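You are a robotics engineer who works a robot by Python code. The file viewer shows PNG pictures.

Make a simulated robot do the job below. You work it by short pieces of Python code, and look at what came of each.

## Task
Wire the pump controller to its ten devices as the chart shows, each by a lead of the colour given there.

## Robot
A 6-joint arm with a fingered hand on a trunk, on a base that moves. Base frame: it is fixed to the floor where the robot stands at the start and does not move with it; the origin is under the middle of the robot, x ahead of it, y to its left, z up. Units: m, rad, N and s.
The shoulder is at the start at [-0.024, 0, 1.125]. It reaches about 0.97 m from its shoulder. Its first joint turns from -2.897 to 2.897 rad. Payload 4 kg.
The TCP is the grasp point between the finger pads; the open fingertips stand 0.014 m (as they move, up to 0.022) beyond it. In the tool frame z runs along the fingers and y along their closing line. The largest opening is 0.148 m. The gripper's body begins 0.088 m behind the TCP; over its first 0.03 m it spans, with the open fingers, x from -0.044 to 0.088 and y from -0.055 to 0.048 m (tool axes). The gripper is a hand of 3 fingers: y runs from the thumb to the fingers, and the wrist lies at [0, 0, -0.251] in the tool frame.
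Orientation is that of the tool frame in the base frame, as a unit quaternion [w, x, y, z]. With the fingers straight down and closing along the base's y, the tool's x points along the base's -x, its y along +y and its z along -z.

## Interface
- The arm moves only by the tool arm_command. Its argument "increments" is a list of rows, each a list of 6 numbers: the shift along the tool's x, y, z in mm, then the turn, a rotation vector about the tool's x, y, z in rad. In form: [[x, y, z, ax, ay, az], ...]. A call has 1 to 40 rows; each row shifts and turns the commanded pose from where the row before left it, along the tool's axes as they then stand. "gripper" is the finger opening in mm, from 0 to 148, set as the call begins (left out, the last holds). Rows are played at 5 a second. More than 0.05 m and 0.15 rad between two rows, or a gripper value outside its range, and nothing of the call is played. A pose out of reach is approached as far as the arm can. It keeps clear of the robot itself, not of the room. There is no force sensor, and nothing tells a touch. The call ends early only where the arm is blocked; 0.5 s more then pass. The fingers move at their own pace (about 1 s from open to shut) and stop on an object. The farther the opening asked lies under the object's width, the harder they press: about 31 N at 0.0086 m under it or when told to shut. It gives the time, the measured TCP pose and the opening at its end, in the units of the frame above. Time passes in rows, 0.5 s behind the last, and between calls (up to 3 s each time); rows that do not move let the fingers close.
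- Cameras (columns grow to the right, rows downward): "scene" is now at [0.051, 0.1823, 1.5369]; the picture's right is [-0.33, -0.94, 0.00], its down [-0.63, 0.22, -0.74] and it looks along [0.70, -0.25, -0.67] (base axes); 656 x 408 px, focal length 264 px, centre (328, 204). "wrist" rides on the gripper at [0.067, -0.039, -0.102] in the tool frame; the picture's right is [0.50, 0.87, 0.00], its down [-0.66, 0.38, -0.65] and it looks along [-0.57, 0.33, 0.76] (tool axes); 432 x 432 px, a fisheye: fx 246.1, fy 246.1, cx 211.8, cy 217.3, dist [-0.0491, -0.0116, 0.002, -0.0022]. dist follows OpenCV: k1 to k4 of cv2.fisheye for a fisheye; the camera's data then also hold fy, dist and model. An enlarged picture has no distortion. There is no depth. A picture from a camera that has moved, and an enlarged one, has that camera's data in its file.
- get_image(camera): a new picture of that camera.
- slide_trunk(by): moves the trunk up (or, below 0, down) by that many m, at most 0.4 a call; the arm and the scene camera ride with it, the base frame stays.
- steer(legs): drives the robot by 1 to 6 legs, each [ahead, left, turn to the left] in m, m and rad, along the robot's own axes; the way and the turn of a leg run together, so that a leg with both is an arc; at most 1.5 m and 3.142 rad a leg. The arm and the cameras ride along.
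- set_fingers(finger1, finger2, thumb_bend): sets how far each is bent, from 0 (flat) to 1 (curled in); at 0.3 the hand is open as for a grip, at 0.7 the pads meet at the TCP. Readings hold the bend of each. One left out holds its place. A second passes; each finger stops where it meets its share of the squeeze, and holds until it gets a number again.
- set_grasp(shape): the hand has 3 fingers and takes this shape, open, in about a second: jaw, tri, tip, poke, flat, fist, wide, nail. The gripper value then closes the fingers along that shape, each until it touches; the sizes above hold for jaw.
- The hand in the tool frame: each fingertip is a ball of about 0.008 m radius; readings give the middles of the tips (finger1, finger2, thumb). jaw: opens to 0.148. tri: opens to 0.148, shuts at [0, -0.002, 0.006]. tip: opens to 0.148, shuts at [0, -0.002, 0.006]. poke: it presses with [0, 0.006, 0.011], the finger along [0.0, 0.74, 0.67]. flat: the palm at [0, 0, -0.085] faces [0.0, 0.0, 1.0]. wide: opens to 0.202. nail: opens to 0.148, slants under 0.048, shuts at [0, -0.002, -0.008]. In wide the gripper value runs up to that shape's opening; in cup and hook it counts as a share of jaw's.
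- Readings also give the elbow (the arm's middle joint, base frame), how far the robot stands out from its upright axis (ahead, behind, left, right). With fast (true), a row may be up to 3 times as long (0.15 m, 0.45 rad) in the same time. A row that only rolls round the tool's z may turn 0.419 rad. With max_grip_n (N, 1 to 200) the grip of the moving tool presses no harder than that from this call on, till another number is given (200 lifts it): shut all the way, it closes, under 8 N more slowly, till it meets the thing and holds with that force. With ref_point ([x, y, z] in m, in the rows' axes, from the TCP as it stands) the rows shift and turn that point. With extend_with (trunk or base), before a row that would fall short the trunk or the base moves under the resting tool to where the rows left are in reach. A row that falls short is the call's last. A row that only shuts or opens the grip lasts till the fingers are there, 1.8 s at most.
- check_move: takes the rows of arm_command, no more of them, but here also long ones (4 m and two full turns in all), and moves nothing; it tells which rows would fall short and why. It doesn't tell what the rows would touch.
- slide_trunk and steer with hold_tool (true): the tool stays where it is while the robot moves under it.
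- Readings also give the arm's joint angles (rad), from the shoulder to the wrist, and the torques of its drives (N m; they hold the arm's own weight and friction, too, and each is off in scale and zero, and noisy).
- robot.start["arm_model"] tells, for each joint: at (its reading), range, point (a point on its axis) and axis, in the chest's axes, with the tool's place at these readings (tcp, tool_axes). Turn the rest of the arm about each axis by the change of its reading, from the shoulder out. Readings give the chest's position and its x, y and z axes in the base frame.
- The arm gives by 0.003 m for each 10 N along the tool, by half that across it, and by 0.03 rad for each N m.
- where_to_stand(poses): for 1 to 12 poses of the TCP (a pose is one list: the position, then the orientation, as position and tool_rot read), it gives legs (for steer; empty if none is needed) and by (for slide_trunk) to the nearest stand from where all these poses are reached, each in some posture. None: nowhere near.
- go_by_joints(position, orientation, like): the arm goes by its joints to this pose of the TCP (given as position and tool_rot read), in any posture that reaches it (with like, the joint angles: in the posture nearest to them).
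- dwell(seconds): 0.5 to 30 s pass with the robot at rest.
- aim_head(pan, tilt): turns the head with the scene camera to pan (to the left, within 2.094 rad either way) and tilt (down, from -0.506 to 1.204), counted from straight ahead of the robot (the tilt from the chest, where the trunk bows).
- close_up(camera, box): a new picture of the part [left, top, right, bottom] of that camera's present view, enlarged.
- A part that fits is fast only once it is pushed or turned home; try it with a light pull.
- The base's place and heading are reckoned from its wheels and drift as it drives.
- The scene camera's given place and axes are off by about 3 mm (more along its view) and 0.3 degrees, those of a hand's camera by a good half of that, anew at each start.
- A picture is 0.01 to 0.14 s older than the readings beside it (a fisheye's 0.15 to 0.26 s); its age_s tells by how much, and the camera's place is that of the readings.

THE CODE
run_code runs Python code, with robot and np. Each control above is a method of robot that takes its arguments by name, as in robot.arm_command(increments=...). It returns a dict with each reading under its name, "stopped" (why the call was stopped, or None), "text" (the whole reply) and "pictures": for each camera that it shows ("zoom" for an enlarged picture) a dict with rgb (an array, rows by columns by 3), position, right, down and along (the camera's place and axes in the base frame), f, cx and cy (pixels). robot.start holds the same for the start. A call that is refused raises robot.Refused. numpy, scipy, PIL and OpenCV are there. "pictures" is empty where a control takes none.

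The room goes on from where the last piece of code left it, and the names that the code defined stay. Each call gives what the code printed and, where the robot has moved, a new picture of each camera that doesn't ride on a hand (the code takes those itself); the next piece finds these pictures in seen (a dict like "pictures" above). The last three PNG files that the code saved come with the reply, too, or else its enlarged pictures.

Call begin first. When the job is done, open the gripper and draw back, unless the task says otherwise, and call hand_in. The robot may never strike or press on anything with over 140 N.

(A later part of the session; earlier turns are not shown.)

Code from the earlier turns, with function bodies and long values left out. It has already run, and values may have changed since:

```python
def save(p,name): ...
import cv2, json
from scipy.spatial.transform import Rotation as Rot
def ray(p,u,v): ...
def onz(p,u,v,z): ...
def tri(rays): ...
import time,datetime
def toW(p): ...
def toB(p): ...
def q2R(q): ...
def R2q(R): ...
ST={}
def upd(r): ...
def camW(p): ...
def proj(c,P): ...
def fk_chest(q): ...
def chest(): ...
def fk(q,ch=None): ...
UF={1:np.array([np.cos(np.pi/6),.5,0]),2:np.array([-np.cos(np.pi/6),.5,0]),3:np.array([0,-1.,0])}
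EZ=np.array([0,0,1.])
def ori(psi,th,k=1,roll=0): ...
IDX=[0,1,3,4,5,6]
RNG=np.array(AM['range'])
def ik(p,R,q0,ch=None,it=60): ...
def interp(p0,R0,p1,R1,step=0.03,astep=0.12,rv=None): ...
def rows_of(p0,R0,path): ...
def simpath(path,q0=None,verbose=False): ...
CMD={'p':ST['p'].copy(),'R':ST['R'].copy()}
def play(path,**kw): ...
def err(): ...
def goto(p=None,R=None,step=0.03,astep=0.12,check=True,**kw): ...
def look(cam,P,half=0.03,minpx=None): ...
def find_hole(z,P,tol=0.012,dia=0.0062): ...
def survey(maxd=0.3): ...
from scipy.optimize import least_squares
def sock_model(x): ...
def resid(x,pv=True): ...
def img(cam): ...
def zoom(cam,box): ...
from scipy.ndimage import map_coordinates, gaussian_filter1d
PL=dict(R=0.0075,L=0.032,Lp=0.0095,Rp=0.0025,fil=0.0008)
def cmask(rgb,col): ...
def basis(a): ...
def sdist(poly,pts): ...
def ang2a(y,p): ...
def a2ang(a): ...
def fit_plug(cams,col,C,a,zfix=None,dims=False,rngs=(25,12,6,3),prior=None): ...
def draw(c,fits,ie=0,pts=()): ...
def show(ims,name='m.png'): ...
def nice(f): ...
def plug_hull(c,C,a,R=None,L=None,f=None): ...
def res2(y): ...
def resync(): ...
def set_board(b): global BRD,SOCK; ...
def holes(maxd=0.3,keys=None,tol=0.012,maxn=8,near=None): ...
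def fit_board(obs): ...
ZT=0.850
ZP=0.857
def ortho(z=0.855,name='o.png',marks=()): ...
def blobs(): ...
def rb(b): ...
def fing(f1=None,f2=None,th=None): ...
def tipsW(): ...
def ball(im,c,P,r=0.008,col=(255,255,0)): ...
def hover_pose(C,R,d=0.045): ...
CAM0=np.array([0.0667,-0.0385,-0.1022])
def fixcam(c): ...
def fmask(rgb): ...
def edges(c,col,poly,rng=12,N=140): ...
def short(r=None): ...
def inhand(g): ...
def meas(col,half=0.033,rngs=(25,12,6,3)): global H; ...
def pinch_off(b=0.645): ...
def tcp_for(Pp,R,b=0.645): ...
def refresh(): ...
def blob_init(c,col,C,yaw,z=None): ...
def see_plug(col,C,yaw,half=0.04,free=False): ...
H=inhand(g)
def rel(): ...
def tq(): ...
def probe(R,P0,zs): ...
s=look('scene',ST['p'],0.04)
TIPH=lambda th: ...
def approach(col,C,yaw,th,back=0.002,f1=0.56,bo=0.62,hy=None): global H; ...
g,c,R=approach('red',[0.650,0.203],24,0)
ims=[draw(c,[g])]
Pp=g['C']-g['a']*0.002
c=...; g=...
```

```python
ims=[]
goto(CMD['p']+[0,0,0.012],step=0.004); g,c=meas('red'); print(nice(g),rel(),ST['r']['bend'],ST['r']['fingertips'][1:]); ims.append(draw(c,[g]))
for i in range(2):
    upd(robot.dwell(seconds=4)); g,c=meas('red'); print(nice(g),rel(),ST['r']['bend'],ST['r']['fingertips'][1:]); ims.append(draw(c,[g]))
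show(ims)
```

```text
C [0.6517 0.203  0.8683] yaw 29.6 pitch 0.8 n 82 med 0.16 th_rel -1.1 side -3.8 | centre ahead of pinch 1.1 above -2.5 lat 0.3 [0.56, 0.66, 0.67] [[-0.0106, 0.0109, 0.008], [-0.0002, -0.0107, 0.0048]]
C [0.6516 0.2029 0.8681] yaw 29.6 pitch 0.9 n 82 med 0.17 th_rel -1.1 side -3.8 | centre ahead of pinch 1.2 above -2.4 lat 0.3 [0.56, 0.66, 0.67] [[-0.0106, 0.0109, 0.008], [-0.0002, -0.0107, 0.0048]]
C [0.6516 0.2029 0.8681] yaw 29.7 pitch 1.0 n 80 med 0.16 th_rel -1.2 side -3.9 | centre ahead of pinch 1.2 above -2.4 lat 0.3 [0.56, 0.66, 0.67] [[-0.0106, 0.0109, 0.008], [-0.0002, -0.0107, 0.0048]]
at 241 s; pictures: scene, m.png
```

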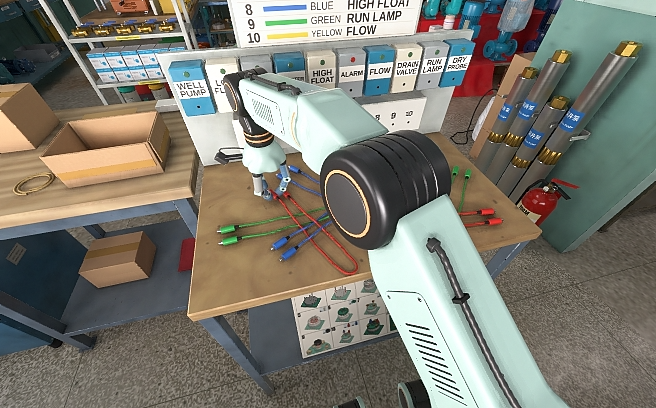

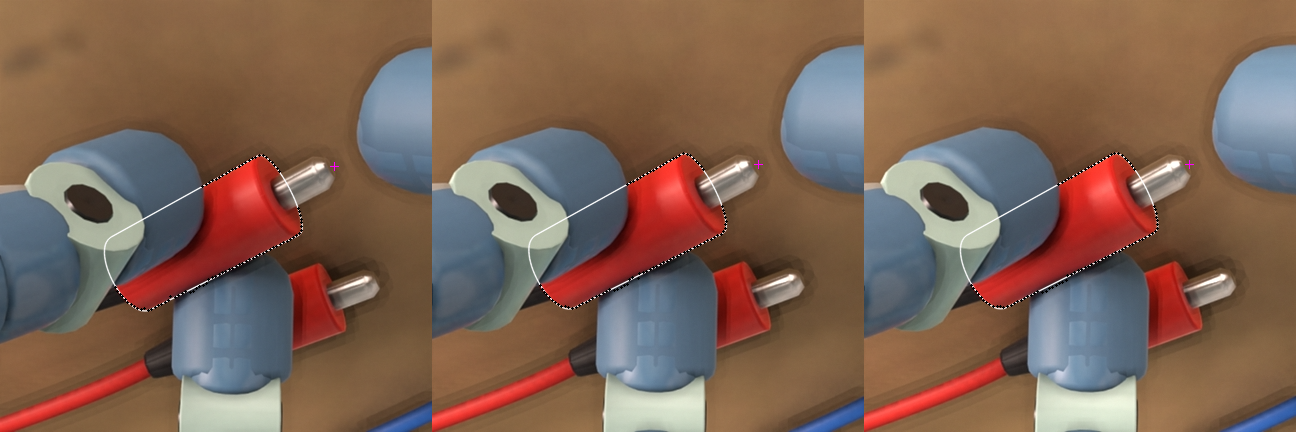

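```python
PL['Lp']=0.009
F=np.array(ST['r']['fingertips']); pc=(F[1]+F[2])/2
Pw=CMD['p']+CMD['R']@pc; dz0=(CMD['p']-ST['p'])[2]; psi=25.6
ims=[]
for th in [0,15,30,45]:
    R=ori(psi,th); P=Pw.copy(); P[2]=ZT+TIPH(th)+0.0005
    goto(P-R@pc,R,step=0.004,astep=0.05)
    H0=H
    refresh(); C=ST['p']+ST['R']@H[0]
    aw=ST['R']@H[1]; aw[2]=0; aw/=np.linalg.norm(aw); H=(H[0],ST['R'].T@aw)
    g,c=meas('red'); print(th,nice(g),rel(),ST['r']['fingertips'][1:],short()); ims.append(draw(c,[g]))
show(ims)
```

```text
0 C [0.6508 0.2034 0.8587] yaw 30.1 pitch 0.7 n 82 med 0.13 th_rel -1.0 side -4.3 | centre ahead of pinch 0.9 above -2.3 lat 0.7 [[-0.0097, 0.0104, 0.0082], [-0.0002, -0.0107, 0.0048]] bend [0.56, 0.66, 0.67] gap 0.0249 err [0.4 0.1 2.2] [-0.25  0.19  0.22] tq [-1.18, -23.21, 0.2, -6.98, 0.05, 0.08, 0.1]
15 C [0.6514 0.2039 0.8589] yaw 30.8 pitch 10.7 n 86 med 0.20 th_rel 3.9 side -4.9 | centre ahead of pinch 0.9 above -2.8 lat 0.6 [[-0.0097, 0.0104, 0.0082], [0.0, -0.0103, 0.0035]] bend [0.56, 0.66, 0.67] gap 0.0251 err [0.6 0.4 0.9] [-0.16  0.27  0.14] tq [-0.73, -20.15, 0.25, -7.21, 0.2, -0.44, 0.03]
30 C [0.6502 0.2023 0.8615] yaw 32.4 pitch 20.0 n 82 med 0.25 th_rel 9.8 side -6.4 | centre ahead of pinch 1.2 above -2.5 lat 0.8 [[-0.0097, 0.0104, 0.0082], [0.0, -0.0103, 0.0035]] bend [0.56, 0.66, 0.67] gap 0.0246 err [-1.2 -1.2  2. ] [-0.18  0.02 -0.09] tq [0.05, -16.34, 0.18, -6.52, 0.17, -0.26, 0.04]
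45 C [0.6508 0.2023 0.8639] yaw 42.4 pitch 21.9 n 82 med 0.59 th_rel 22.0 side -15.5 | centre ahead of pinch 1.6 above -2.3 lat -0.5 [[-0.0057, 0.0129, 0.0071], [0.0, -0.0103, 0.0035]] bend [0.56, 0.68, 0.67] gap 0.0246 err [-1.2 -2.8  2.2] [-0.39  0.05 -0.05] tq [1.1, -11.52, 0.11, -3.78, 0.2, -0.21, 0.11]
at 249 s; pictures: scene, m.png
```

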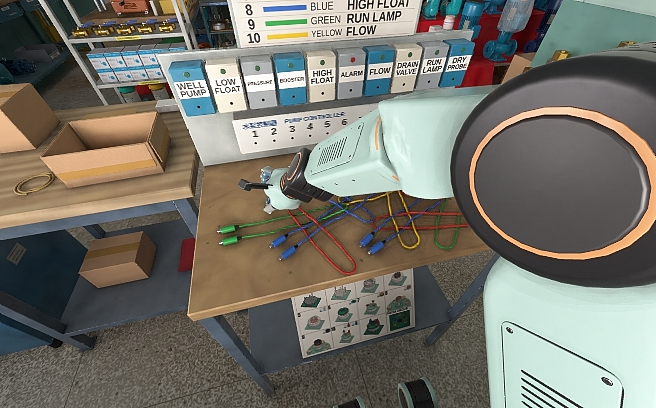

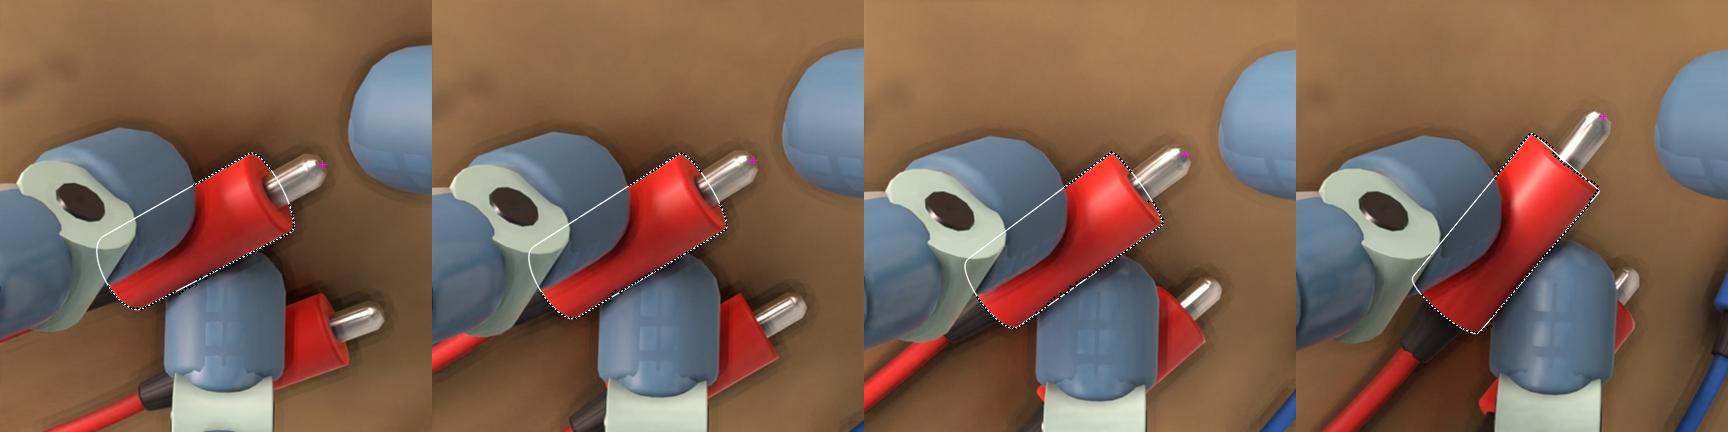

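```python
goto(CMD['p']+[0,0,0.002]); fing(None,0.62,0.62); fing(None,0.6,0.6); goto(CMD['p']+[-0.005,0,0.025])
g,c,R=approach('red',[0.650,0.203],35,50,back=0.003); ims=[draw(c,[g])]
def close_on(col,g,th,back=0.003,bs=(0.645,0.66,0.675),pre=0.001,verbose=True):
    R=CMD['R']; a=g['a']; Pp=g['C']-a*back; Pp[2]=ZT+TIPH(th)-pre
    base=CMD['p']-ST['p']; ims=[]
    for b in bs:
        bz=min(b,0.657); p=tcp_for(Pp,R,0.655)+base; p[2]=(tcp_for(Pp,R,bz)+base)[2]
        if b==bs[0]:
            p0=p.copy(); p0[2]=(tcp_for(Pp,R,0.62)+base)[2]+pre+0.0005; goto(p0,R)
        fing(None,b,b) if b==bs[0] else None
        goto(p,R,check=False)
        if b!=bs[0]: fing(None,b,b)
        if verbose:
            g,c=meas(col); print(b,nice(g),rel(),ST['r']['fingertips'][1:],(tipsW()[1:,2]-ZT)*1000,tq()[[1,3]]); ims.append(draw(c,[g]))
    return ims
ims=close_on('red',g,50)
goto(CMD['p']+[0,0,0.012],step=0.004); g,c=meas('red'); print(nice(g),rel(),ST['r']['bend'],ST['r']['fingertips'][1:]); ims.append(draw(c,[g]))
show(ims)
```

```text
[[-0.2893  0.1208  0.      1.9656  1.3578  0.1404 -0.5228]
 [-0.2562  0.1092  0.      2.0294  1.764   0.2397 -1.0041]]
Traceback (most recent call last):
  File "code36", line 3, in <module>
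    g,c,R=approach('red',[0.650,0.203],35,50,back=0.003); ims=[draw(c,[g])]
          ~~~~~~~~^^^^^^^^^^^^^^^^^^^^^^^^^^^^^^^^^^^^^^
  File "code32", line 11, in approach
    goto(p,R); fing(f1,0.6,0.6)
    ~~~~^^^^^
  File "code8", line 59, in goto
    if not ok: print(qs); raise RuntimeError('path not ok')
                          ^^^^^^^^^^^^^^^^^^^^^^^^^^^^^^^^^
RuntimeError: path not ok
at 254 s; pictures: scene
```

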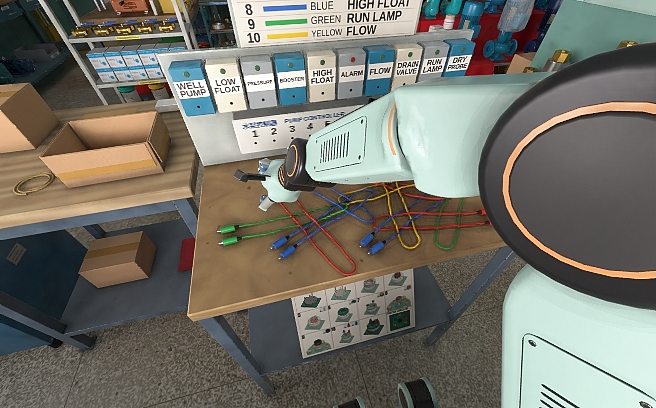

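```python
goto([0.58,0.15,0.95],ori(10,20))
r=upd(robot.slide_trunk(by=0.23,hold_tool=True)); print(r['trunk travel left (down, up)'],short(),ST['q'])
def inlim(q,m=.03): return (q[IDX]>RNG[IDX,0]+m).all() and (q[IDX]<RNG[IDX,1]-m).all()
def iks(p,R,q0=None):
    q0=ST['q'] if q0 is None else q0
    s=np.array([-np.arctan2(p[1],p[0]-.05),.5,0,1.5,0.3,.8,0]); q,e=ik(p,R,s,it=120)
    if e>1e-3:
        s[5]=-.6; q,e=ik(p,R,s,it=120)
    if e>1e-3: return []
    out=[]
    for fl in (0,1):
        qq=q.copy()
        if fl: qq[4]+=np.pi; qq[5]*=-1; qq[6]+=np.pi
        qq[[4,6]]=(qq[[4,6]]+np.pi)%(2*np.pi)-np.pi
        qq,e=ik(p,R,qq)
        if e<1e-3 and inlim(qq): out.append(qq)
    return sorted(out,key=lambda q:abs(q[4]))
def cart_ok(p,R,rv=None):
    path=interp(CMD['p'],CMD['R'],p,R,0.008,0.03,rv); q=ST['q']; qs=[]
    for pp,RR in path:
        q2,e=ik(pp,RR,q)
        if e>1e-3 or not inlim(q2) or np.abs(q2-q).max()>0.45: return None
        q=q2; qs.append(q)
    return qs
def goto(p=None,R=None,step=0.03,astep=0.12,check=True,**kw):
    p=CMD['p'] if p is None else np.array(p,float); R=CMD['R'] if R is None else R
    if check:
        qs=cart_ok(p,R)
        if qs is None: raise RuntimeError('path not ok')
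        tr=np.abs(np.diff(np.vstack([ST['q'],qs]),axis=0)).max()*len(qs)
        n=np.ceil(tr/0.2)
        if n>1: step=min(step,max(np.linalg.norm(p-CMD['p'])/n,1e-4)); astep=min(astep,max(Rot.from_matrix(CMD['R'].T@R).magnitude()/n,2e-3))
    return play(interp(CMD['p'],CMD['R'],p,R,step,astep),**kw)
def jpath(p,R,q1,n=None):
    q0,_=ik(CMD['p'],CMD['R'],ST['q']); p0=CMD['p']
    n=n or int(max(np.abs(q1-q0).max()/0.11,np.linalg.norm(p-p0)/0.025,Rot.from_matrix(CMD['R'].T@R).magnitude()/0.08,2))+1
    path=[]
    for i in range(1,n+1):
        q=q0+(q1-q0)*i/n; tgt=p0+(p-p0)*i/n
        for _ in range(25):
            pp,RR,_p=fk(q); e=tgt-pp
            if np.linalg.norm(e)<1e-4: break
            J=np.zeros((3,3))
            for j,k in enumerate((0,1,3)):
                q2=q.copy(); q2[k]+=1e-5; J[:,j]=(fk(q2)[0]-pp)/1e-5
            q[[0,1,3]]+=np.clip(np.linalg.solve(J.T@J+1e-5*np.eye(3),J.T@e),-.2,.2)
        if not inlim(q,0.0) or np.linalg.norm(e)>2e-3: return None
        path.append((tgt,RR))
    path[-1]=(p,R)
    for (a_,A_),(b_,B_) in zip([(p0,CMD['R'])]+path,path):
        if Rot.from_matrix(A_.T@B_).magnitude()>0.145: return jpath(p,R,q1,n*2)
    return path
def move(p,R,step=0.03,**kw):
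    p=np.array(p,float); sols=iks(p,R)
    if not sols: raise RuntimeError('no IK %s'%p)
    qs=cart_ok(p,R)
    if qs is not None and (np.abs(qs[-1]-sols[0]).max()<0.05 or abs(qs[-1][4])<1.8): return goto(p,R,step=step,**kw)
    path=jpath(p,R,sols[0])
    if path is None: raise RuntimeError('no joint path')
    r=play(path,**kw)
    if np.abs(ST['q']-sols[0]).max()>0.25: print('posture differs',ST['q'],sols[0])
    return r
for P,y in [((0.76,0,0.935),0),((0.76,0.225,0.935),0),((0.76,-0.225,0.935),0),((0.76,0.33,1.05),0),((0.76,-0.33,1.05),0),((0.76,0,1.05),0),((0.55,0,0.86),0),((0.65,0.2,0.86),30),((0.65,-0.2,0.86),-30)]:
    print(P,iks(np.array(P),ori(y,50))[:1])
move([0.62,0.2,0.92],ori(30,50)); print(short(),ST['q'])
```

```text
[-0.306, 0.011] bend [0.56, 0.6, 0.6] gap 0.0377 err [ 0.6 -0.6 -0.2] [-0.24  0.09  0.22] tq [-0.24, -18.45, 0.17, -5.71, 0.13, -0.28, 0.07] [-0.304  0.496  0.     1.967 -0.272  0.26   1.421]
(0.76, 0, 0.935) [array([-0.0024,  0.7604,  0.    ,  1.7671,  0.0069, -0.3488,  1.0424])]
(0.76, 0.225, 0.935) [array([-0.4133,  0.8497,  0.    ,  1.5696,  1.0572, -0.3887,  0.2697])]
(0.76, -0.225, 0.935) [array([ 0.4093,  0.8473,  0.    ,  1.5746, -1.044 , -0.3871,  1.8146])]
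(0.76, 0.33, 1.05) [array([-0.58  ,  0.7694,  0.    ,  1.336 , -1.2655,  0.4914,  2.6333])]
(0.76, -0.33, 1.05) [array([ 0.5766,  0.7648,  0.    ,  1.3452,  1.2738,  0.4865, -0.5457])]
(0.76, 0, 1.05) [array([-0.0025,  0.5352,  0.    ,  1.7709,  0.0191, -0.1273,  1.03  ])]
(0.55, 0, 0.86) [array([-0.0043,  0.7851,  0.    ,  2.4032,  0.0045, -1.0095,  1.0476])]
(0.65, 0.2, 0.86) [array([-0.2354,  0.8504,  0.    ,  1.9713, -0.3469, -0.6455,  1.1237])]
(0.65, -0.2, 0.86) [array([ 0.2299,  0.8496,  0.    ,  1.9743,  0.3545, -0.6482,  0.969 ])]
bend [0.56, 0.6, 0.6] gap 0.0377 err [ 0.4  0.8 -1. ] [ 0.06  0.19 -0.21] tq [-0.33, -19.06, 0.24, -3.95, 0.07, -0.83, 0.1] [-0.257  0.67   0.     2.115 -0.335 -0.607  1.136]
at 262 s; pictures: scene
```

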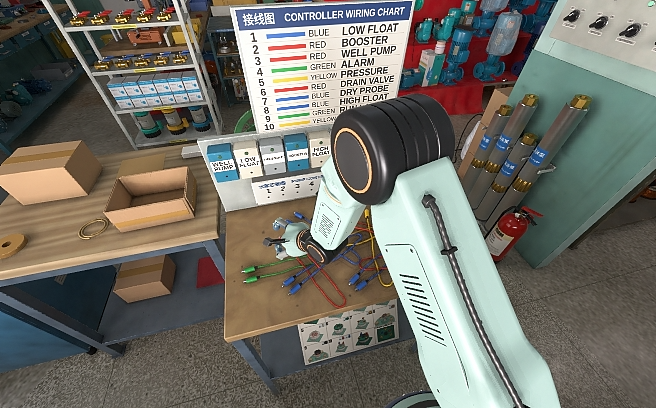

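```python
def approach(col,C,yaw,th,back=0.002,f1=0.56,bo=0.62,hy=None):
    global H
    C=np.array([C[0],C[1],ZP]); R=ori(yaw if hy is None else hy,th)
    p=hover_pose(C,R,0.045)
    if np.linalg.norm(p[:2]-CMD['p'][:2])>0.06 or Rot.from_matrix(CMD['R'].T@R).magnitude()>0.4:
        if CMD['p'][2]<0.915: goto([CMD['p'][0],CMD['p'][1],0.92])
        move([p[0],p[1],0.92],R)
    move(p,R); fing(f1,0.6,0.6)
    g,c=see_plug(col,C,yaw); print('hover',nice(g))
    if g['n']<45 or g['med']>0.4: show([draw(c,[g]),img('wrist')]); raise RuntimeError('bad fit')
    dy=g['yaw']-yaw; C,a=g['C'],g['a']; R=ori(g['yaw'] if hy is None else hy+dy,th); Pp=C-a*back; Pp[2]=ZT+TIPH(th)
    fing(f1,bo,bo)
    goto(tcp_for(Pp+[0,0,0.022],R),R); goto(tcp_for(Pp+[0,0,0.004],R),R,step=0.01)
    g,c=see_plug(col,C,g['yaw'],0.033,free=True); H=inhand(g); print('down',nice(g),short())
    return g,c,R
def close_on(col,g,th,back=0.003,bs=(0.645,0.66,0.675),pre=0.001,verbose=True):
    R=CMD['R']; a=ang2a(np.radians(g['yaw']),0); Pp=g['C']-a*back; Pp[2]=ZT+TIPH(th)-pre
    base=CMD['p']-ST['p']; base[2]=-0.0003; ims=[]
    for b in bs:
        bz=min(b,0.657); p=tcp_for(Pp,R,0.655)+base; p[2]=(tcp_for(Pp,R,bz)+base)[2]
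        if b==bs[0]:
            p0=p.copy(); p0[2]=(tcp_for(Pp,R,0.62)+base)[2]+pre+0.0005; goto(p0,R); fing(None,b,b)
        goto(p,R,check=False)
        if b!=bs[0]: fing(None,b,b)
        if verbose:
            g,c=meas(col); print(b,nice(g),rel(),ST['r']['fingertips'][1:],(tipsW()[1:,2]-ZT)*1000,tq()[[1,3]]); ims.append(draw(c,[g]))
    return ims
g,c,R=approach('red',[0.650,0.203],35,50,back=0.003)
ims=close_on('red',g,50)
goto(CMD['p']+[0,0,0.012],step=0.004); g,c=meas('red'); print(nice(g),rel(),ST['r']['bend'],ST['r']['fingertips'][1:]); ims.append(draw(c,[g]))
show(ims)
```

```text
hover C [0.6542 0.2025 0.857 ] yaw 28.0 pitch 0.0 n 121 med 0.36
down C [0.6533 0.2018 0.856 ] yaw 28.6 pitch 0.7 n 111 med 0.10 bend [0.56, 0.64, 0.62] gap 0.0345 err [0.1 0.3 0.7] [-0.24  0.25  0.03] tq [0.16, -18.38, 0.13, -2.35, 0.45, -0.04, 0.13]
0.645 C [0.6556 0.1998 0.8557] yaw 24.7 pitch 0.7 n 109 med 0.21 th_rel 49.2 side 3.4 | centre ahead of pinch 3.3 above -3.4 lat 2.7 [[-0.0159, 0.0097, 0.0063], [0.0002, -0.0178, 0.0058]] [8.772  9.2537] [-19.27  -2.81]
0.66 C [0.6542 0.2008 0.8575] yaw 33.3 pitch 31.1 n 21 med 1.23 th_rel 18.6 side -4.5 | centre ahead of pinch 1.6 above -5.7 lat 5.2 [[-0.0115, 0.0034, 0.0048], [0.0004, -0.0195, 0.0025]] [11.015  11.6681] [-18.81  -2.91]
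0.675 C [0.6593 0.1976 0.8524] yaw 36.2 pitch 15.3 n 77 med 0.41 th_rel 34.4 side -7.9 | centre ahead of pinch 2.4 above -8.0 lat 5.3 [[-0.014, 0.0066, 0.0054], [-0.0003, -0.0136, 0.005]] [ 8.4549 10.0904] [-20.54  -2.71]
C [0.6672 0.1936 0.8549] yaw 26.9 pitch -1.5 n 37 med 0.92 th_rel 51.4 side 1.1 | centre ahead of pinch 12.1 above -16.8 lat 12.0 [0.56, 0.66, 0.66] [[-0.0155, 0.0066, 0.0039], [-0.0003, -0.0136, 0.005]]
at 275 s; pictures: scene, m.png
```

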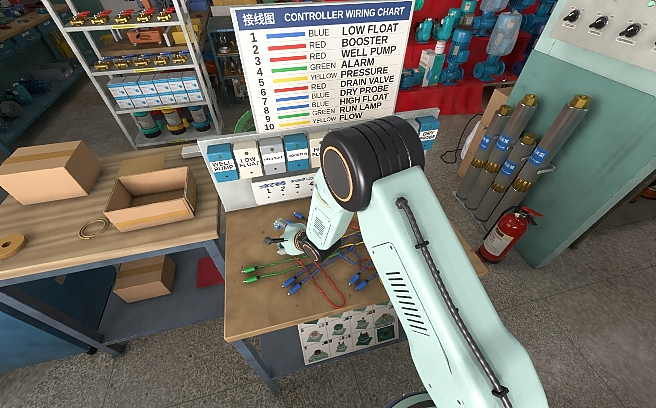

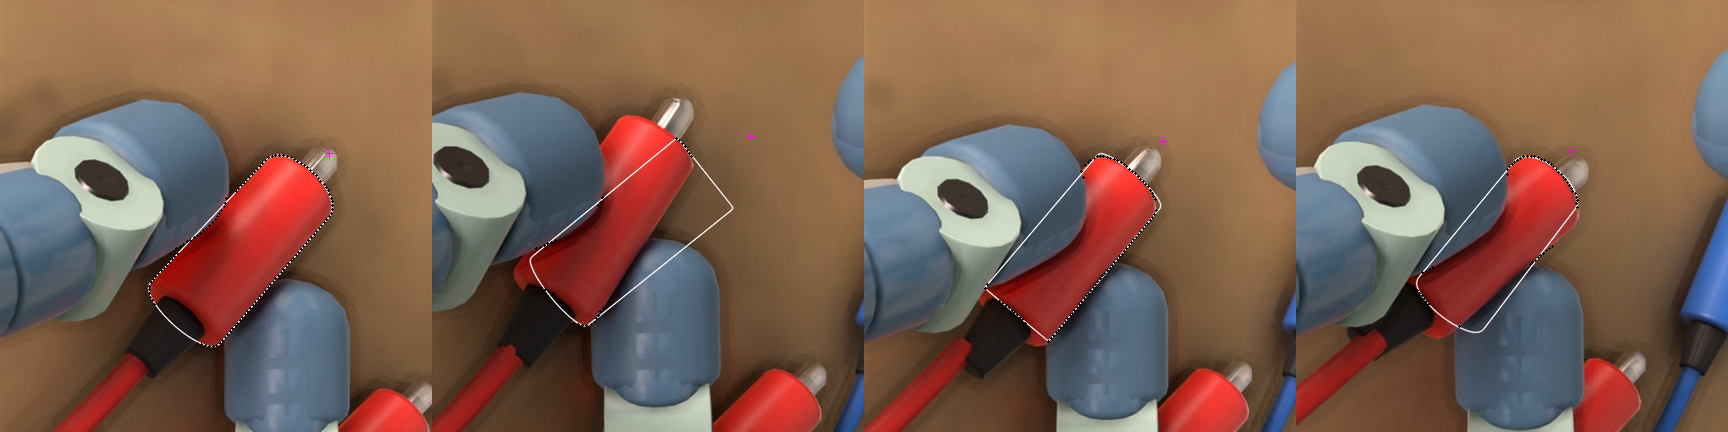

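```python
ims=[]
for i in range(2):
    upd(robot.dwell(seconds=1.0)); refresh(); c=look('wrist',ST['p']+ST['R']@np.array([-0.005,-0.003,0.009]),0.033); ims.append(c); print(short(),ST['r']['fingertips'])
ims.append(look('scene',ST['p'],0.05))
show(ims)
```

```text
bend [0.56, 0.66, 0.66] gap 0.0273 err [1.6 0.2 0.5] [-0.1   0.08  0.06] tq [-0.39, -21.03, 0.05, -3.66, 0.14, -0.79, 0.08] [[0.0287, 0.0161, 0.0057], [-0.0155, 0.0066, 0.0039], [-0.0003, -0.0136, 0.005]]
bend [0.56, 0.66, 0.66] gap 0.0273 err [1.6 0.2 0.5] [-0.1   0.09  0.06] tq [-0.3, -20.97, -0.06, -3.72, 0.14, -0.79, 0.1] [[0.0287, 0.0161, 0.0057], [-0.0155, 0.0066, 0.0039], [-0.0003, -0.0136, 0.005]]
at 277 s; pictures: scene, m.png
```

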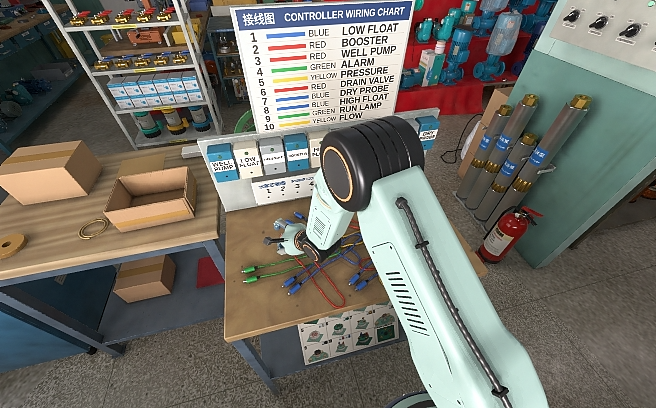

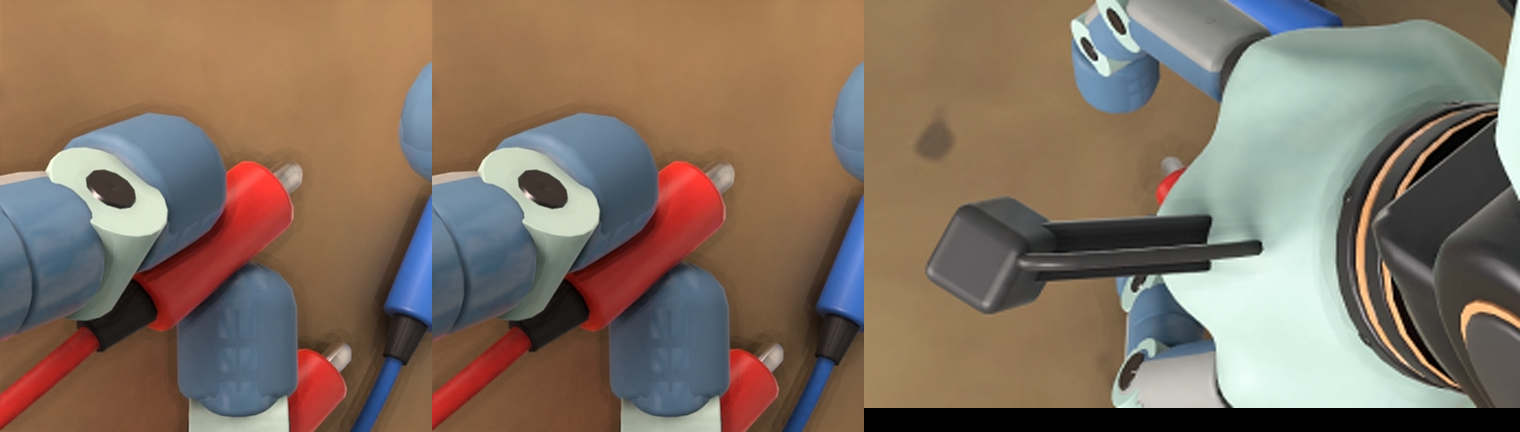

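```python
ims=[look('wrist',ST['p']+ST['R']@np.array([-0.005,-0.003,0.009]),0.02)]
ims.append(look('wrist',ST['p']+ST['R']@np.array([-0.016,-0.009,-0.004]),0.016))
goto(CMD['p']+[0,0,0.015],step=0.005); refresh(); print(short(),ST['r']['fingertips'])
ims.append(look('wrist',ST['p']+ST['R']@np.array([-0.005,-0.003,0.009]),0.033))
show(ims)
```

```text
bend [0.56, 0.66, 0.66] gap 0.0273 err [ 2.2 -0.2 -0.4] [-0.17  0.18  0.02] tq [-0.24, -21.08, 0.2, -4.43, 0.08, -0.74, 0.12] [[0.0287, 0.0161, 0.0057], [-0.0155, 0.0066, 0.0039], [-0.0003, -0.0136, 0.005]]
at 278 s; pictures: scene, m.png
```

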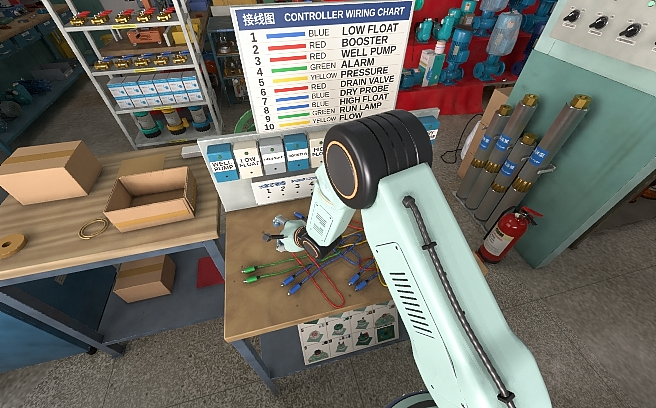

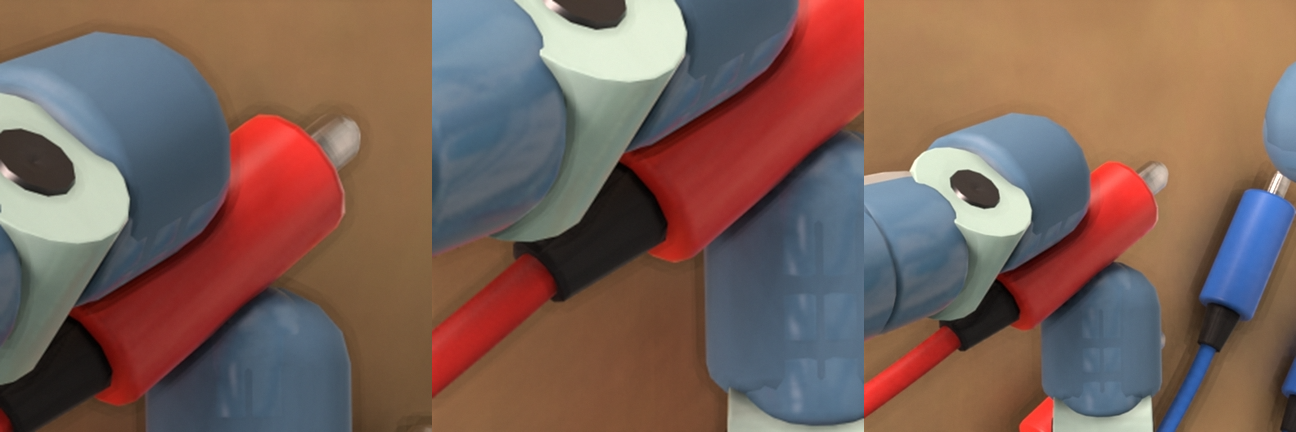

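```python
from scipy.ndimage import distance_transform_edt
def free_edges(c,col,poly,grow=28):
    rgb=c['rgb']; m=cv2.morphologyEx(cmask(rgb,col),cv2.MORPH_CLOSE,np.ones((5,5),np.uint8))
    m=cv2.morphologyEx(m,cv2.MORPH_OPEN,np.ones((3,3),np.uint8))
    t=np.zeros_like(m); cv2.fillConvexPoly(t,np.round(poly).astype(np.int32),1)
    n,lab=cv2.connectedComponents(m); cnt=np.bincount(lab[t>0],minlength=n); cnt[0]=0
    if cnt.max()<50: return np.zeros((0,2))
    mm=np.isin(lab,np.nonzero(cnt>0.15*cnt.max())[0]).astype(np.uint8)
    cs,_=cv2.findContours(mm,cv2.RETR_EXTERNAL,cv2.CHAIN_APPROX_NONE); fm=fmask(rgb).astype(float); f=rgb.astype(float); out=[]
    ks=np.arange(-5,5.01,.5)
    for cc in cs:
        P=cc[:,0].astype(float)
        if len(P)<40: continue
        S=gaussian_filter1d(P,3,axis=0,mode='wrap'); d=np.roll(S,-2,0)-np.roll(S,2,0); N=np.c_[-d[:,1],d[:,0]]; N/=np.linalg.norm(N,axis=1)[:,None]+1e-9
        if map_coordinates(mm.astype(float),(S+3*N).T[::-1],order=1,mode='nearest').mean()>.5: N=-N
        for p,nn in zip(S[::2],N[::2]):
            if p.min()<9 or p[0]>rgb.shape[1]-10 or p[1]>rgb.shape[0]-10: continue
            if map_coordinates(fm,(p+np.outer([4,5,6,7,8],nn)).T[::-1],order=1).mean()>.35: continue
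            xy=p+np.outer(ks,nn); pr=np.array([map_coordinates(f[...,ch],xy.T[::-1],order=1) for ch in range(3)])
            g=np.linalg.norm(gaussian_filter1d(pr,1.5,axis=1,order=1,mode='nearest'),axis=0); j=6+np.argmax(g[6:17]); den=g[j-1]-2*g[j]+g[j+1]
            if g[j]<3: continue
            out.append(p+nn*(ks[j]+.5*(np.clip(.5*(g[j-1]-g[j+1])/den,-1,1) if den<0 else 0)))
    out=np.array(out).reshape(-1,2)+.5
    return out[np.abs(sdist(poly,out))<grow] if len(out) else out
def fit_hand(c,col,C,a,pinch=True,starts=5,sig=(0.006,0.25)):
    E=free_edges(c,col,plug_hull(c,C,a),40)
    x0=np.r_[C,a2ang(a)]; T=tipsW(); pm=(T[1]+T[2])/2; v=T[1]-T[2]; v/=np.linalg.norm(v)
    if len(E)<8: return dict(C=C,a=a,yaw=np.degrees(x0[3]),pitch=np.degrees(x0[4]),R=PL['R'],L=PL['L'],n=0,med=9,E=[E],sd=np.ones(3),ok=False)
    def res(x):
        aa=ang2a(x[3],x[4]); o=[sdist(plug_hull(c,x[:3],aa),E),(x[:3]-x0[:3])/sig[0],(x[3:]-x0[3:])/sig[1]]
        if pinch:
            q=x[:3]+aa*((pm-x[:3])@aa); o.append([(q-pm)@v/0.001])
        return np.concatenate(o)
    best=None; rs=np.random.RandomState(0)
    for i in range(starts):
        x=x0+(i>0)*rs.randn(5)*[.002,.002,.002,.12,.12]
        for fs in (6,2,0.6):
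            s=least_squares(res,x,loss='cauchy',f_scale=fs,x_scale=[1e-3]*3+[.05]*2,max_nfev=25); x=s.x
        if best is None or s.cost<best.cost: best=s
    x=best.x; rr=best.fun[:len(E)]; aa=ang2a(x[3],x[4]); n=int((np.abs(rr)<1.2).sum())
    cov=np.linalg.inv(best.jac.T@best.jac+1e-6*np.eye(5))*0.5**2
    return dict(C=x[:3].copy(),a=aa,yaw=np.degrees(x[3]),pitch=np.degrees(x[4]),R=PL['R'],L=PL['L'],n=n,med=float(np.median(np.abs(rr))),E=[E],sd=np.sqrt(np.diag(cov))*[1e3,1e3,1e3,57.3,57.3],ok=n>40 and n>0.55*len(E))
def meas(col,half=0.03,pinch=True,starts=4,sig=(0.006,0.25)):
    global H
    refresh(); C=ST['p']+ST['R']@H[0]; a=ST['R']@H[1]
    c=look('wrist',C+a*0.004,half); g=fit_hand(c,col,C,a,pinch,starts,sig)
    if g['ok']: H=inhand(g)
    return g,c
def nominalH(th,back=0.003):
    F=np.array(ST['r']['fingertips']); pc=(F[1]+F[2])/2; t=np.radians(th)
    a=UF[1]*np.cos(t)+EZ*np.sin(t); up=UF[1]*np.sin(t)-EZ*np.cos(t)
    return pc+a*back-up*0.003,a
H=nominalH(50); t0=time.time()
g,c=meas('red'); print(nice(g),g['sd'],g['ok'],rel(),time.time()-t0)
show([draw(c,[g])])
```

```text
C [0.6537 0.1989 0.8829] yaw 13.5 pitch -2.2 n 99 med 0.40 [0.2675 0.1429 0.3627 0.4151 0.7176] True th_rel 52.1 side 14.6 | centre ahead of pinch 2.0 above -2.8 lat 0.3 3.6900861263275146
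at 278 s; pictures: m.png
```

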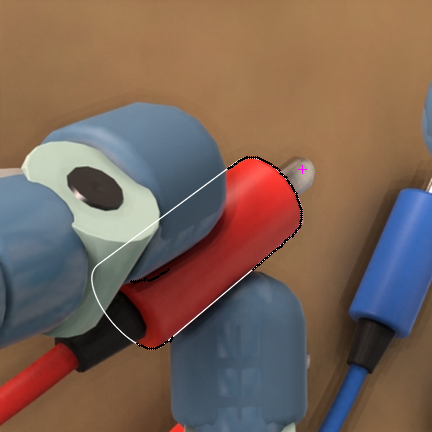

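```python
def fmask(rgb):
    h=cv2.cvtColor(cv2.GaussianBlur(rgb,(0,0),1.0),cv2.COLOR_RGB2HSV); H=h[...,0].astype(int)*2;S=h[...,1]/255.;V=h[...,2]
    return (((H>190)&(H<216)&(S>.14)&(S<.48))|((H>70)&(H<170)&(S>.05)&(S<.3)&(V>90))|((V<62)&(S<.4))|((V<100)&(S<.33))|((H>215)&(H<345)&(S<.45)&(V<130))).astype(np.uint8)
def f1rel():
    C,a=H; F=np.array(ST['r']['fingertips']); d=F-C; ax=d@a; return 'tips behind front face %s radial %s'%(np.round((0.015-ax)*1000,1),np.round(np.linalg.norm(d-np.outer(ax,a),axis=1)*1000,1))
ims=[]
for b in [0.68,0.71,0.73]:
    fing(b); g,c=meas('red',starts=2); print(b,nice(g),rel(),f1rel(),ST['r']['bend'],ST['r']['fingertips'][0]); ims.append(draw(c,[g]))
show(ims)
```

```text
0.68 C [0.6537 0.1989 0.8829] yaw 13.5 pitch -2.2 n 0 med 9.00 th_rel 52.1 side 14.6 | centre ahead of pinch -0.1 above -3.3 lat 1.5 tips behind front face [ 3.7 12.  17.7] radial [18.5  9.7 12.7] [0.68, 0.68, 0.67] [0.0105, 0.0058, 0.0061]
0.71 C [0.6534 0.1997 0.8627] yaw 18.5 pitch -4.2 n 12 med 0.08 th_rel 52.1 side 14.6 | centre ahead of pinch 0.1 above -3.1 lat 2.1 tips behind front face [ 8.3 12.  18.1] radial [13.9  9.7 13.5] [0.71, 0.67, 0.67] [0.0047, 0.003, 0.005]
0.73 C [0.652  0.197  0.8883] yaw 19.0 pitch -3.3 n 11 med 0.04 th_rel 52.1 side 14.6 | centre ahead of pinch 0.1 above -3.3 lat 1.8 tips behind front face [12.2 12.  18.1] radial [14.6 10.4 13.5] [0.73, 0.67, 0.67] [0.0033, 0.002, 0.0013]
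at 282 s; pictures: scene, m.png
```

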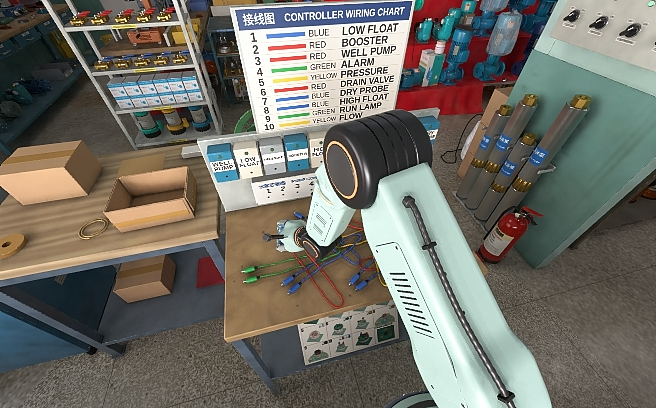

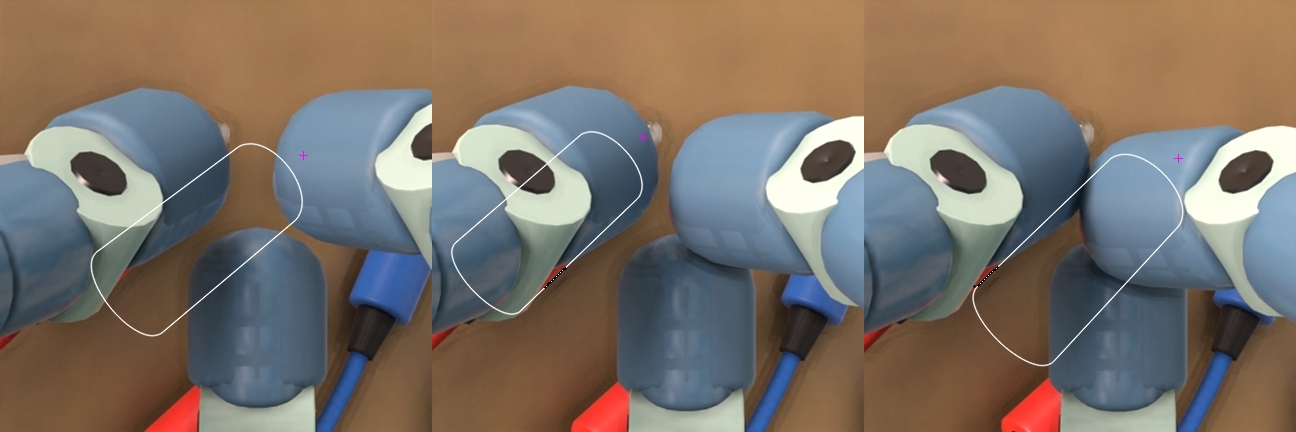

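```python
goto(CMD['p']+[-0.02,0,0.04]); fing(0.6,0.55,0.55)
ims=[]
for b in [0.85,0.92,1.0]:
    fing(b,0.55,0.55); fing(b); print(b,ST['r']['bend'],ST['r']['fingertips'])
    fing(None,0.62,0.62); print('   ',ST['r']['bend'],ST['r']['fingertips']); 
    fing(None,0.665,0.665); print('   ',ST['r']['bend'],ST['r']['fingertips']); ims.append(refresh())
    fing(None,0.55,0.55)
show(ims)
```

```text
0.85 [0.85, 0.55, 0.4] [[-0.012, -0.0072, -0.0167], [-0.0315, 0.018, 0.0065], [0.0003, -0.0318, 0.0046]]
    [0.85, 0.62, 0.63] [[-0.012, -0.0072, -0.0167], [-0.0202, 0.0108, 0.0059], [-0.0004, -0.0148, -0.0006]]
    [0.85, 0.66, 0.67] [[-0.012, -0.0072, -0.0167], [-0.0132, 0.0066, 0.0061], [0.0001, -0.0095, 0.0]]
0.92 [0.92, 0.55, 0.56] [[-0.0161, -0.0102, -0.0315], [-0.0305, 0.0176, 0.006], [-0.0002, -0.0264, -0.0011]]
    [0.92, 0.62, 0.63] [[-0.0161, -0.0102, -0.0315], [-0.0202, 0.0125, 0.0061], [-0.0002, -0.0145, -0.0009]]
    [0.92, 0.66, 0.67] [[-0.0161, -0.0102, -0.0315], [-0.014, 0.008, 0.0051], [-0.0001, -0.0093, 0.001]]
1.0 [1.0, 0.55, 0.57] [[-0.0174, -0.011, -0.0449], [-0.0305, 0.0173, 0.0062], [0.0, -0.0272, 0.0005]]
    [1.0, 0.62, 0.64] [[-0.0174, -0.011, -0.0449], [-0.0197, 0.0121, 0.0056], [0.0006, -0.0145, 0.0003]]
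    [1.0, 0.66, 0.67] [[-0.0174, -0.011, -0.0449], [-0.0127, 0.0078, 0.006], [-0.0002, -0.0092, 0.0003]]
at 298 s; pictures: scene, m.png
```

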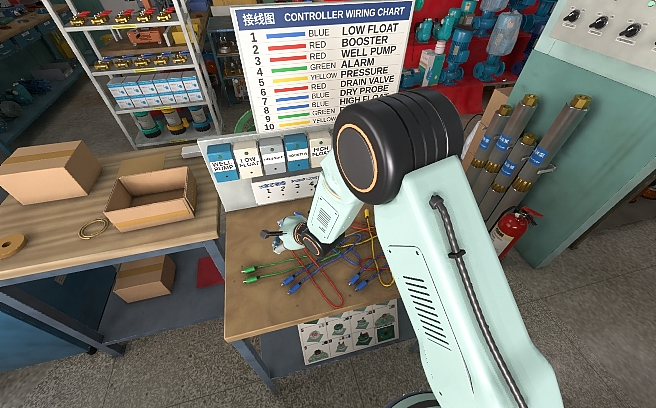

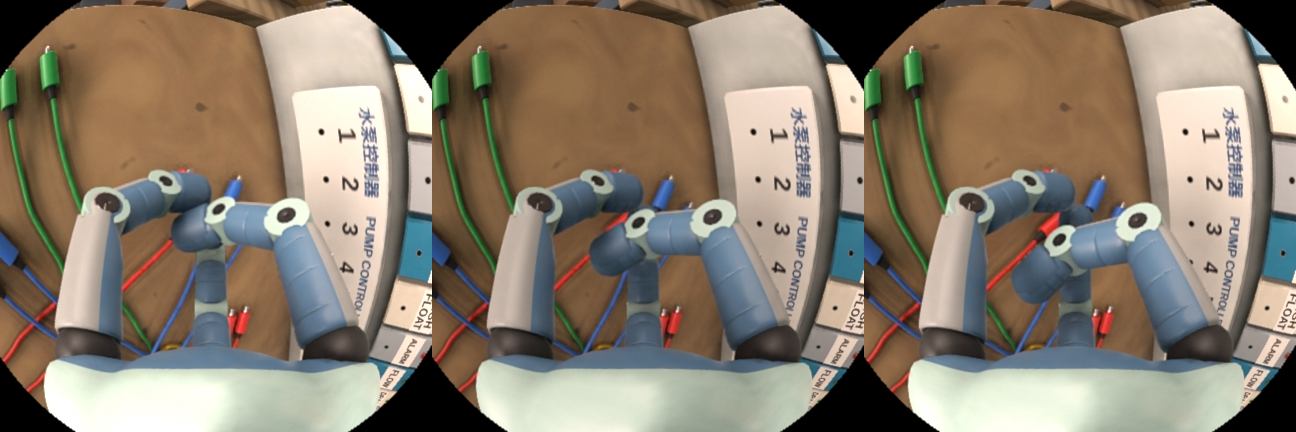

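```python
for b2,b3 in [(0.6,0.57),(0.62,0.59),(0.64,0.61),(0.655,0.625),(0.665,0.64),(0.675,0.655),(0.62,0.59)]:
    fing(None,b2,b3); F=np.array(ST['r']['fingertips']); print(b2,b3,ST['r']['bend'],F[1],F[2],round(np.linalg.norm(F[1]-F[2])*1000,1))
T2=UF[2]*0.0166+[0,0,.006]; T3=np.array([0,-0.0142,0.0002])
PV=(T2-T3)/np.linalg.norm(T2-T3); PC=(T2+T3)/2
PZ=EZ-PV*(EZ@PV); PZ/=np.linalg.norm(PZ); PU=np.cross(PV,PZ); PU*=np.sign(PU@UF[1])
print(PV,PZ,PU,PC)
def pori(psi,th,roll=0):
    psi,th=np.radians(psi),np.radians(th); a=np.array([np.cos(psi),np.sin(psi),0])
    z=np.sin(th)*a-np.cos(th)*EZ; u=np.cos(th)*a+np.sin(th)*EZ
    return Rot.from_rotvec(a*np.radians(roll)).as_matrix()@np.c_[u,np.cross(z,u),z]@np.c_[PU,np.cross(PZ,PU),PZ].T
def probe2(R,P0,zs):
    out=[]
    for z in zs:
        goto(np.array([P0[0],P0[1],ZT+z])-R@PC,R,step=0.01); refresh()
        out.append([z*1000,round(err()[0][2],1),*np.round((tipsW()[1:,2]-ZT)*1000,1),tq()[1],tq()[3]])
        if len(out)>1 and tq()[3]-out[0][5]>2.5: break
    goto(CMD['p']+[0,0,0.02]); print(np.array(out))
fing(None,0.655,0.625)
for th in [45,0]:
    R=pori(20,th); move(np.array([0.68,0.31,0.90])-R@PC,R); print(th,ST['q'])
    probe2(R,[0.68,0.31],[.016,.013,.012,.011,.010,.009,.008,.007])
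```

```text
0.6 0.57 [1.0, 0.6, 0.58] [-0.0236  0.0128  0.0058] [ 0.0003 -0.0253 -0.001 ] 45.5
0.62 0.59 [1.0, 0.62, 0.6] [-0.0187  0.0115  0.0064] [-0.0003 -0.02   -0.0009] 37.2
0.64 0.61 [1.0, 0.64, 0.62] [-0.0167  0.0086  0.0053] [ 0.     -0.0178 -0.0009] 31.8
0.655 0.625 [1.0, 0.65, 0.63] [-0.0154  0.0077  0.0061] [ 0.0001 -0.0159 -0.001 ] 29.1
0.665 0.64 [1.0, 0.66, 0.65] [-0.0123  0.0083  0.0059] [-0.0002 -0.0127  0.0002] 24.9
0.675 0.655 [1.0, 0.67, 0.66] [-0.0109  0.0068  0.0058] [ 0.0009 -0.0108 -0.0001] 22.0
0.62 0.59 [1.0, 0.62, 0.61] [-0.0202  0.0106  0.0064] [-0.0001 -0.0209 -0.0008] 38.1
[-0.5261  0.8235  0.2123] [ 0.1143 -0.1789  0.9772] [0.8427 0.5384 0.    ] [-0.0072 -0.003   0.0031]
45 [-0.592  0.857  0.     1.637  1.21  -0.447 -0.023]
[[ 16.    -2.1   14.    13.5  -23.91  -4.96]
 [ 13.    -2.1   11.    10.5  -23.74  -5.27]
 [ 12.    -0.9   11.2   11.6  -23.36  -5.21]
 [ 11.    -1.5    9.6   10.5  -22.84  -4.81]
 [ 10.    -1.2    9.    14.9  -23.13  -5.03]
 [  9.     0.     9.1   13.1  -22.35  -4.98]
 [  8.     0.8   10.4   15.5  -21.79  -4.6 ]
 [  7.     3.1    9.3   13.2  -17.93  -2.45]]
0 [-0.538  1.253  0.     0.529 -0.262  1.33   1.255]
[[ 16.    -1.1   14.6   16.1  -28.92  -7.22]
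 [ 13.    -0.6   12.1   13.6  -28.84  -7.46]
 [ 12.    -1.2   10.5   12.   -28.22  -7.46]
 [ 11.    -1.5    9.2   10.7  -28.38  -7.39]
 [ 10.    -0.8    8.9   10.4  -28.67  -6.76]
 [  9.     0.2    8.9   10.4  -28.    -7.2 ]
 [  8.     1.     8.8   10.2  -25.67  -6.19]
 [  7.     0.8    8.1    9.   -25.5   -5.8 ]]
at 324 s; pictures: scene
```

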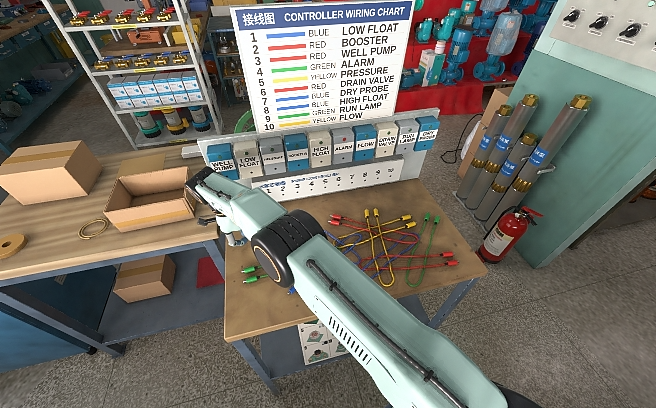

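```python
goto(CMD['p']+[-0.03,-0.02,0.04]); fing(1.0,0.62,0.59); fing(None,0.655,0.63)
c=refresh(); z=zoom('wrist',[70,130,330,390]); save(z,'a.png'); ZK=z
print(ST['r']['fingertips'])
R=pori(-70,40); move([0.5,0.2,1.15],R); upd(robot.aim_head(pan=0.1,tilt=0.7)); s=look('scene',ST['p']-ST['R'][:,2]*0.05,0.1); save(s,'b.png'); SK=s; PK=(ST['p'].copy(),ST['R'].copy())
```

```text
[[-0.0174, -0.011, -0.0449], [-0.0149, 0.0075, 0.0053], [0.0, -0.0134, -0.0004]]
at 339 s; pictures: scene, a.png, b.png
```

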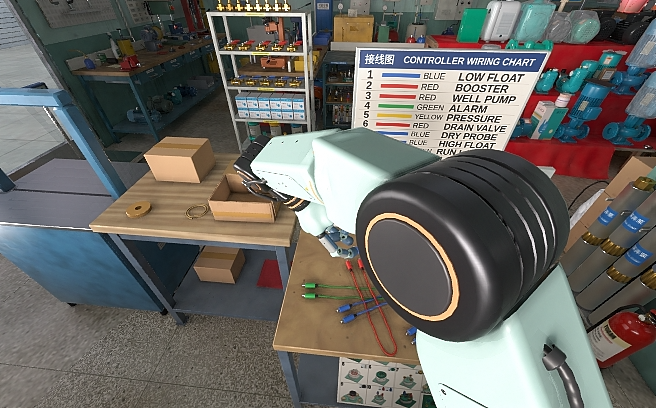

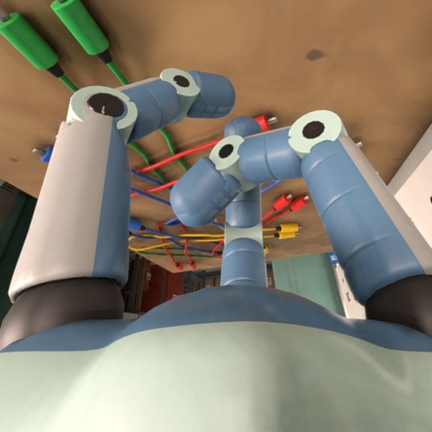

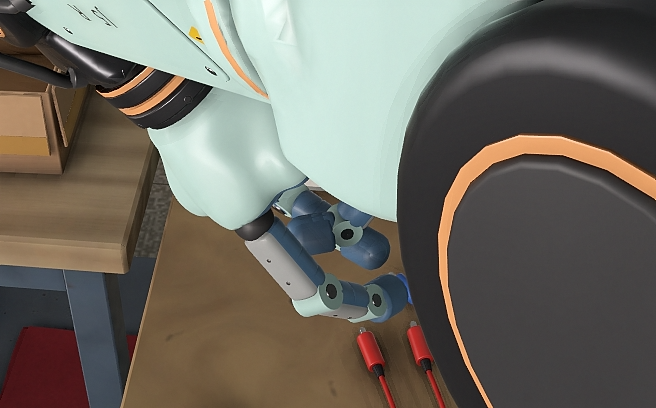

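```python
def knuck(k,uv,half=0.0095):
    o,d=ray(ZK,*uv); o=ZK['tR'].T@(o-ZK['tp']); d=ZK['tR'].T@d
    n=np.cross(EZ,UF[k]); n*=np.sign(n@o); t=(half-n@o)/(n@d); P=o+t*d; return P-n*half
KN={'th_dist':knuck(3,(181,81)),'th_mid':knuck(3,(106,104)),'f1_dist':knuck(1,(226,151)),'f1_mid':knuck(1,(314,130))}
for k,v in KN.items(): print(k,v)
KN['cam']=CAM0+np.array([0.009,-0.005,-0.008]); KN['body1']=UF[1]*0.035+[0,0,-0.088]; KN['body3']=UF[3]*0.035+[0,0,-0.088]; KN['f1tip']=np.array([-0.0174,-0.011,-0.0449])
for th in [25,30,35,40,45]:
    R=pori(0,th); print(th,{k:np.round(R@(v-PC)*1000).astype(int).tolist() for k,v in KN.items()})
upd(robot.aim_head(pan=-0.25,tilt=0.9))
move([0.6,0.2,0.97],pori(15,35)); print(ST['q'])
```

```text
th_dist [ 0.     -0.033  -0.0146]
th_mid [ 0.     -0.0506 -0.0412]
f1_dist [-0.0018 -0.0011 -0.0344]
f1_mid [ 0.0263  0.0152 -0.041 ]
25 {'th_dist': [-14, 32, 6], 'th_mid': [-32, 52, 22], 'f1_dist': [-10, 9, 35], 'f1_mid': [16, 12, 55], 'cam': [4, 101, 105], 'body1': [1, 22, 98], 'body3': [-45, 50, 70], 'f1tip': [-31, 11, 37]}
30 {'th_dist': [-14, 32, 5], 'th_mid': [-34, 52, 20], 'f1_dist': [-13, 9, 34], 'f1_mid': [12, 12, 56], 'cam': [-5, 101, 105], 'body1': [-7, 22, 98], 'body3': [-51, 50, 66], 'f1tip': [-35, 11, 34]}
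35 {'th_dist': [-15, 32, 3], 'th_mid': [-36, 52, 17], 'f1_dist': [-16, 9, 33], 'f1_mid': [7, 12, 57], 'cam': [-15, 101, 105], 'body1': [-16, 22, 97], 'body3': [-56, 50, 61], 'f1tip': [-37, 11, 31]}
40 {'th_dist': [-15, 32, 2], 'th_mid': [-37, 52, 13], 'f1_dist': [-19, 9, 31], 'f1_mid': [2, 12, 57], 'cam': [-24, 101, 103], 'body1': [-24, 22, 95], 'body3': [-62, 50, 56], 'f1tip': [-40, 11, 27]}
45 {'th_dist': [-15, 32, 1], 'th_mid': [-38, 52, 10], 'f1_dist': [-22, 9, 30], 'f1_mid': [-3, 12, 57], 'cam': [-33, 101, 100], 'body1': [-32, 22, 93], 'body3': [-66, 50, 50], 'f1tip': [-42, 11, 24]}
[-0.503  0.518  0.     1.997  1.548 -0.384 -0.36 ]
at 343 s; pictures: scene
```

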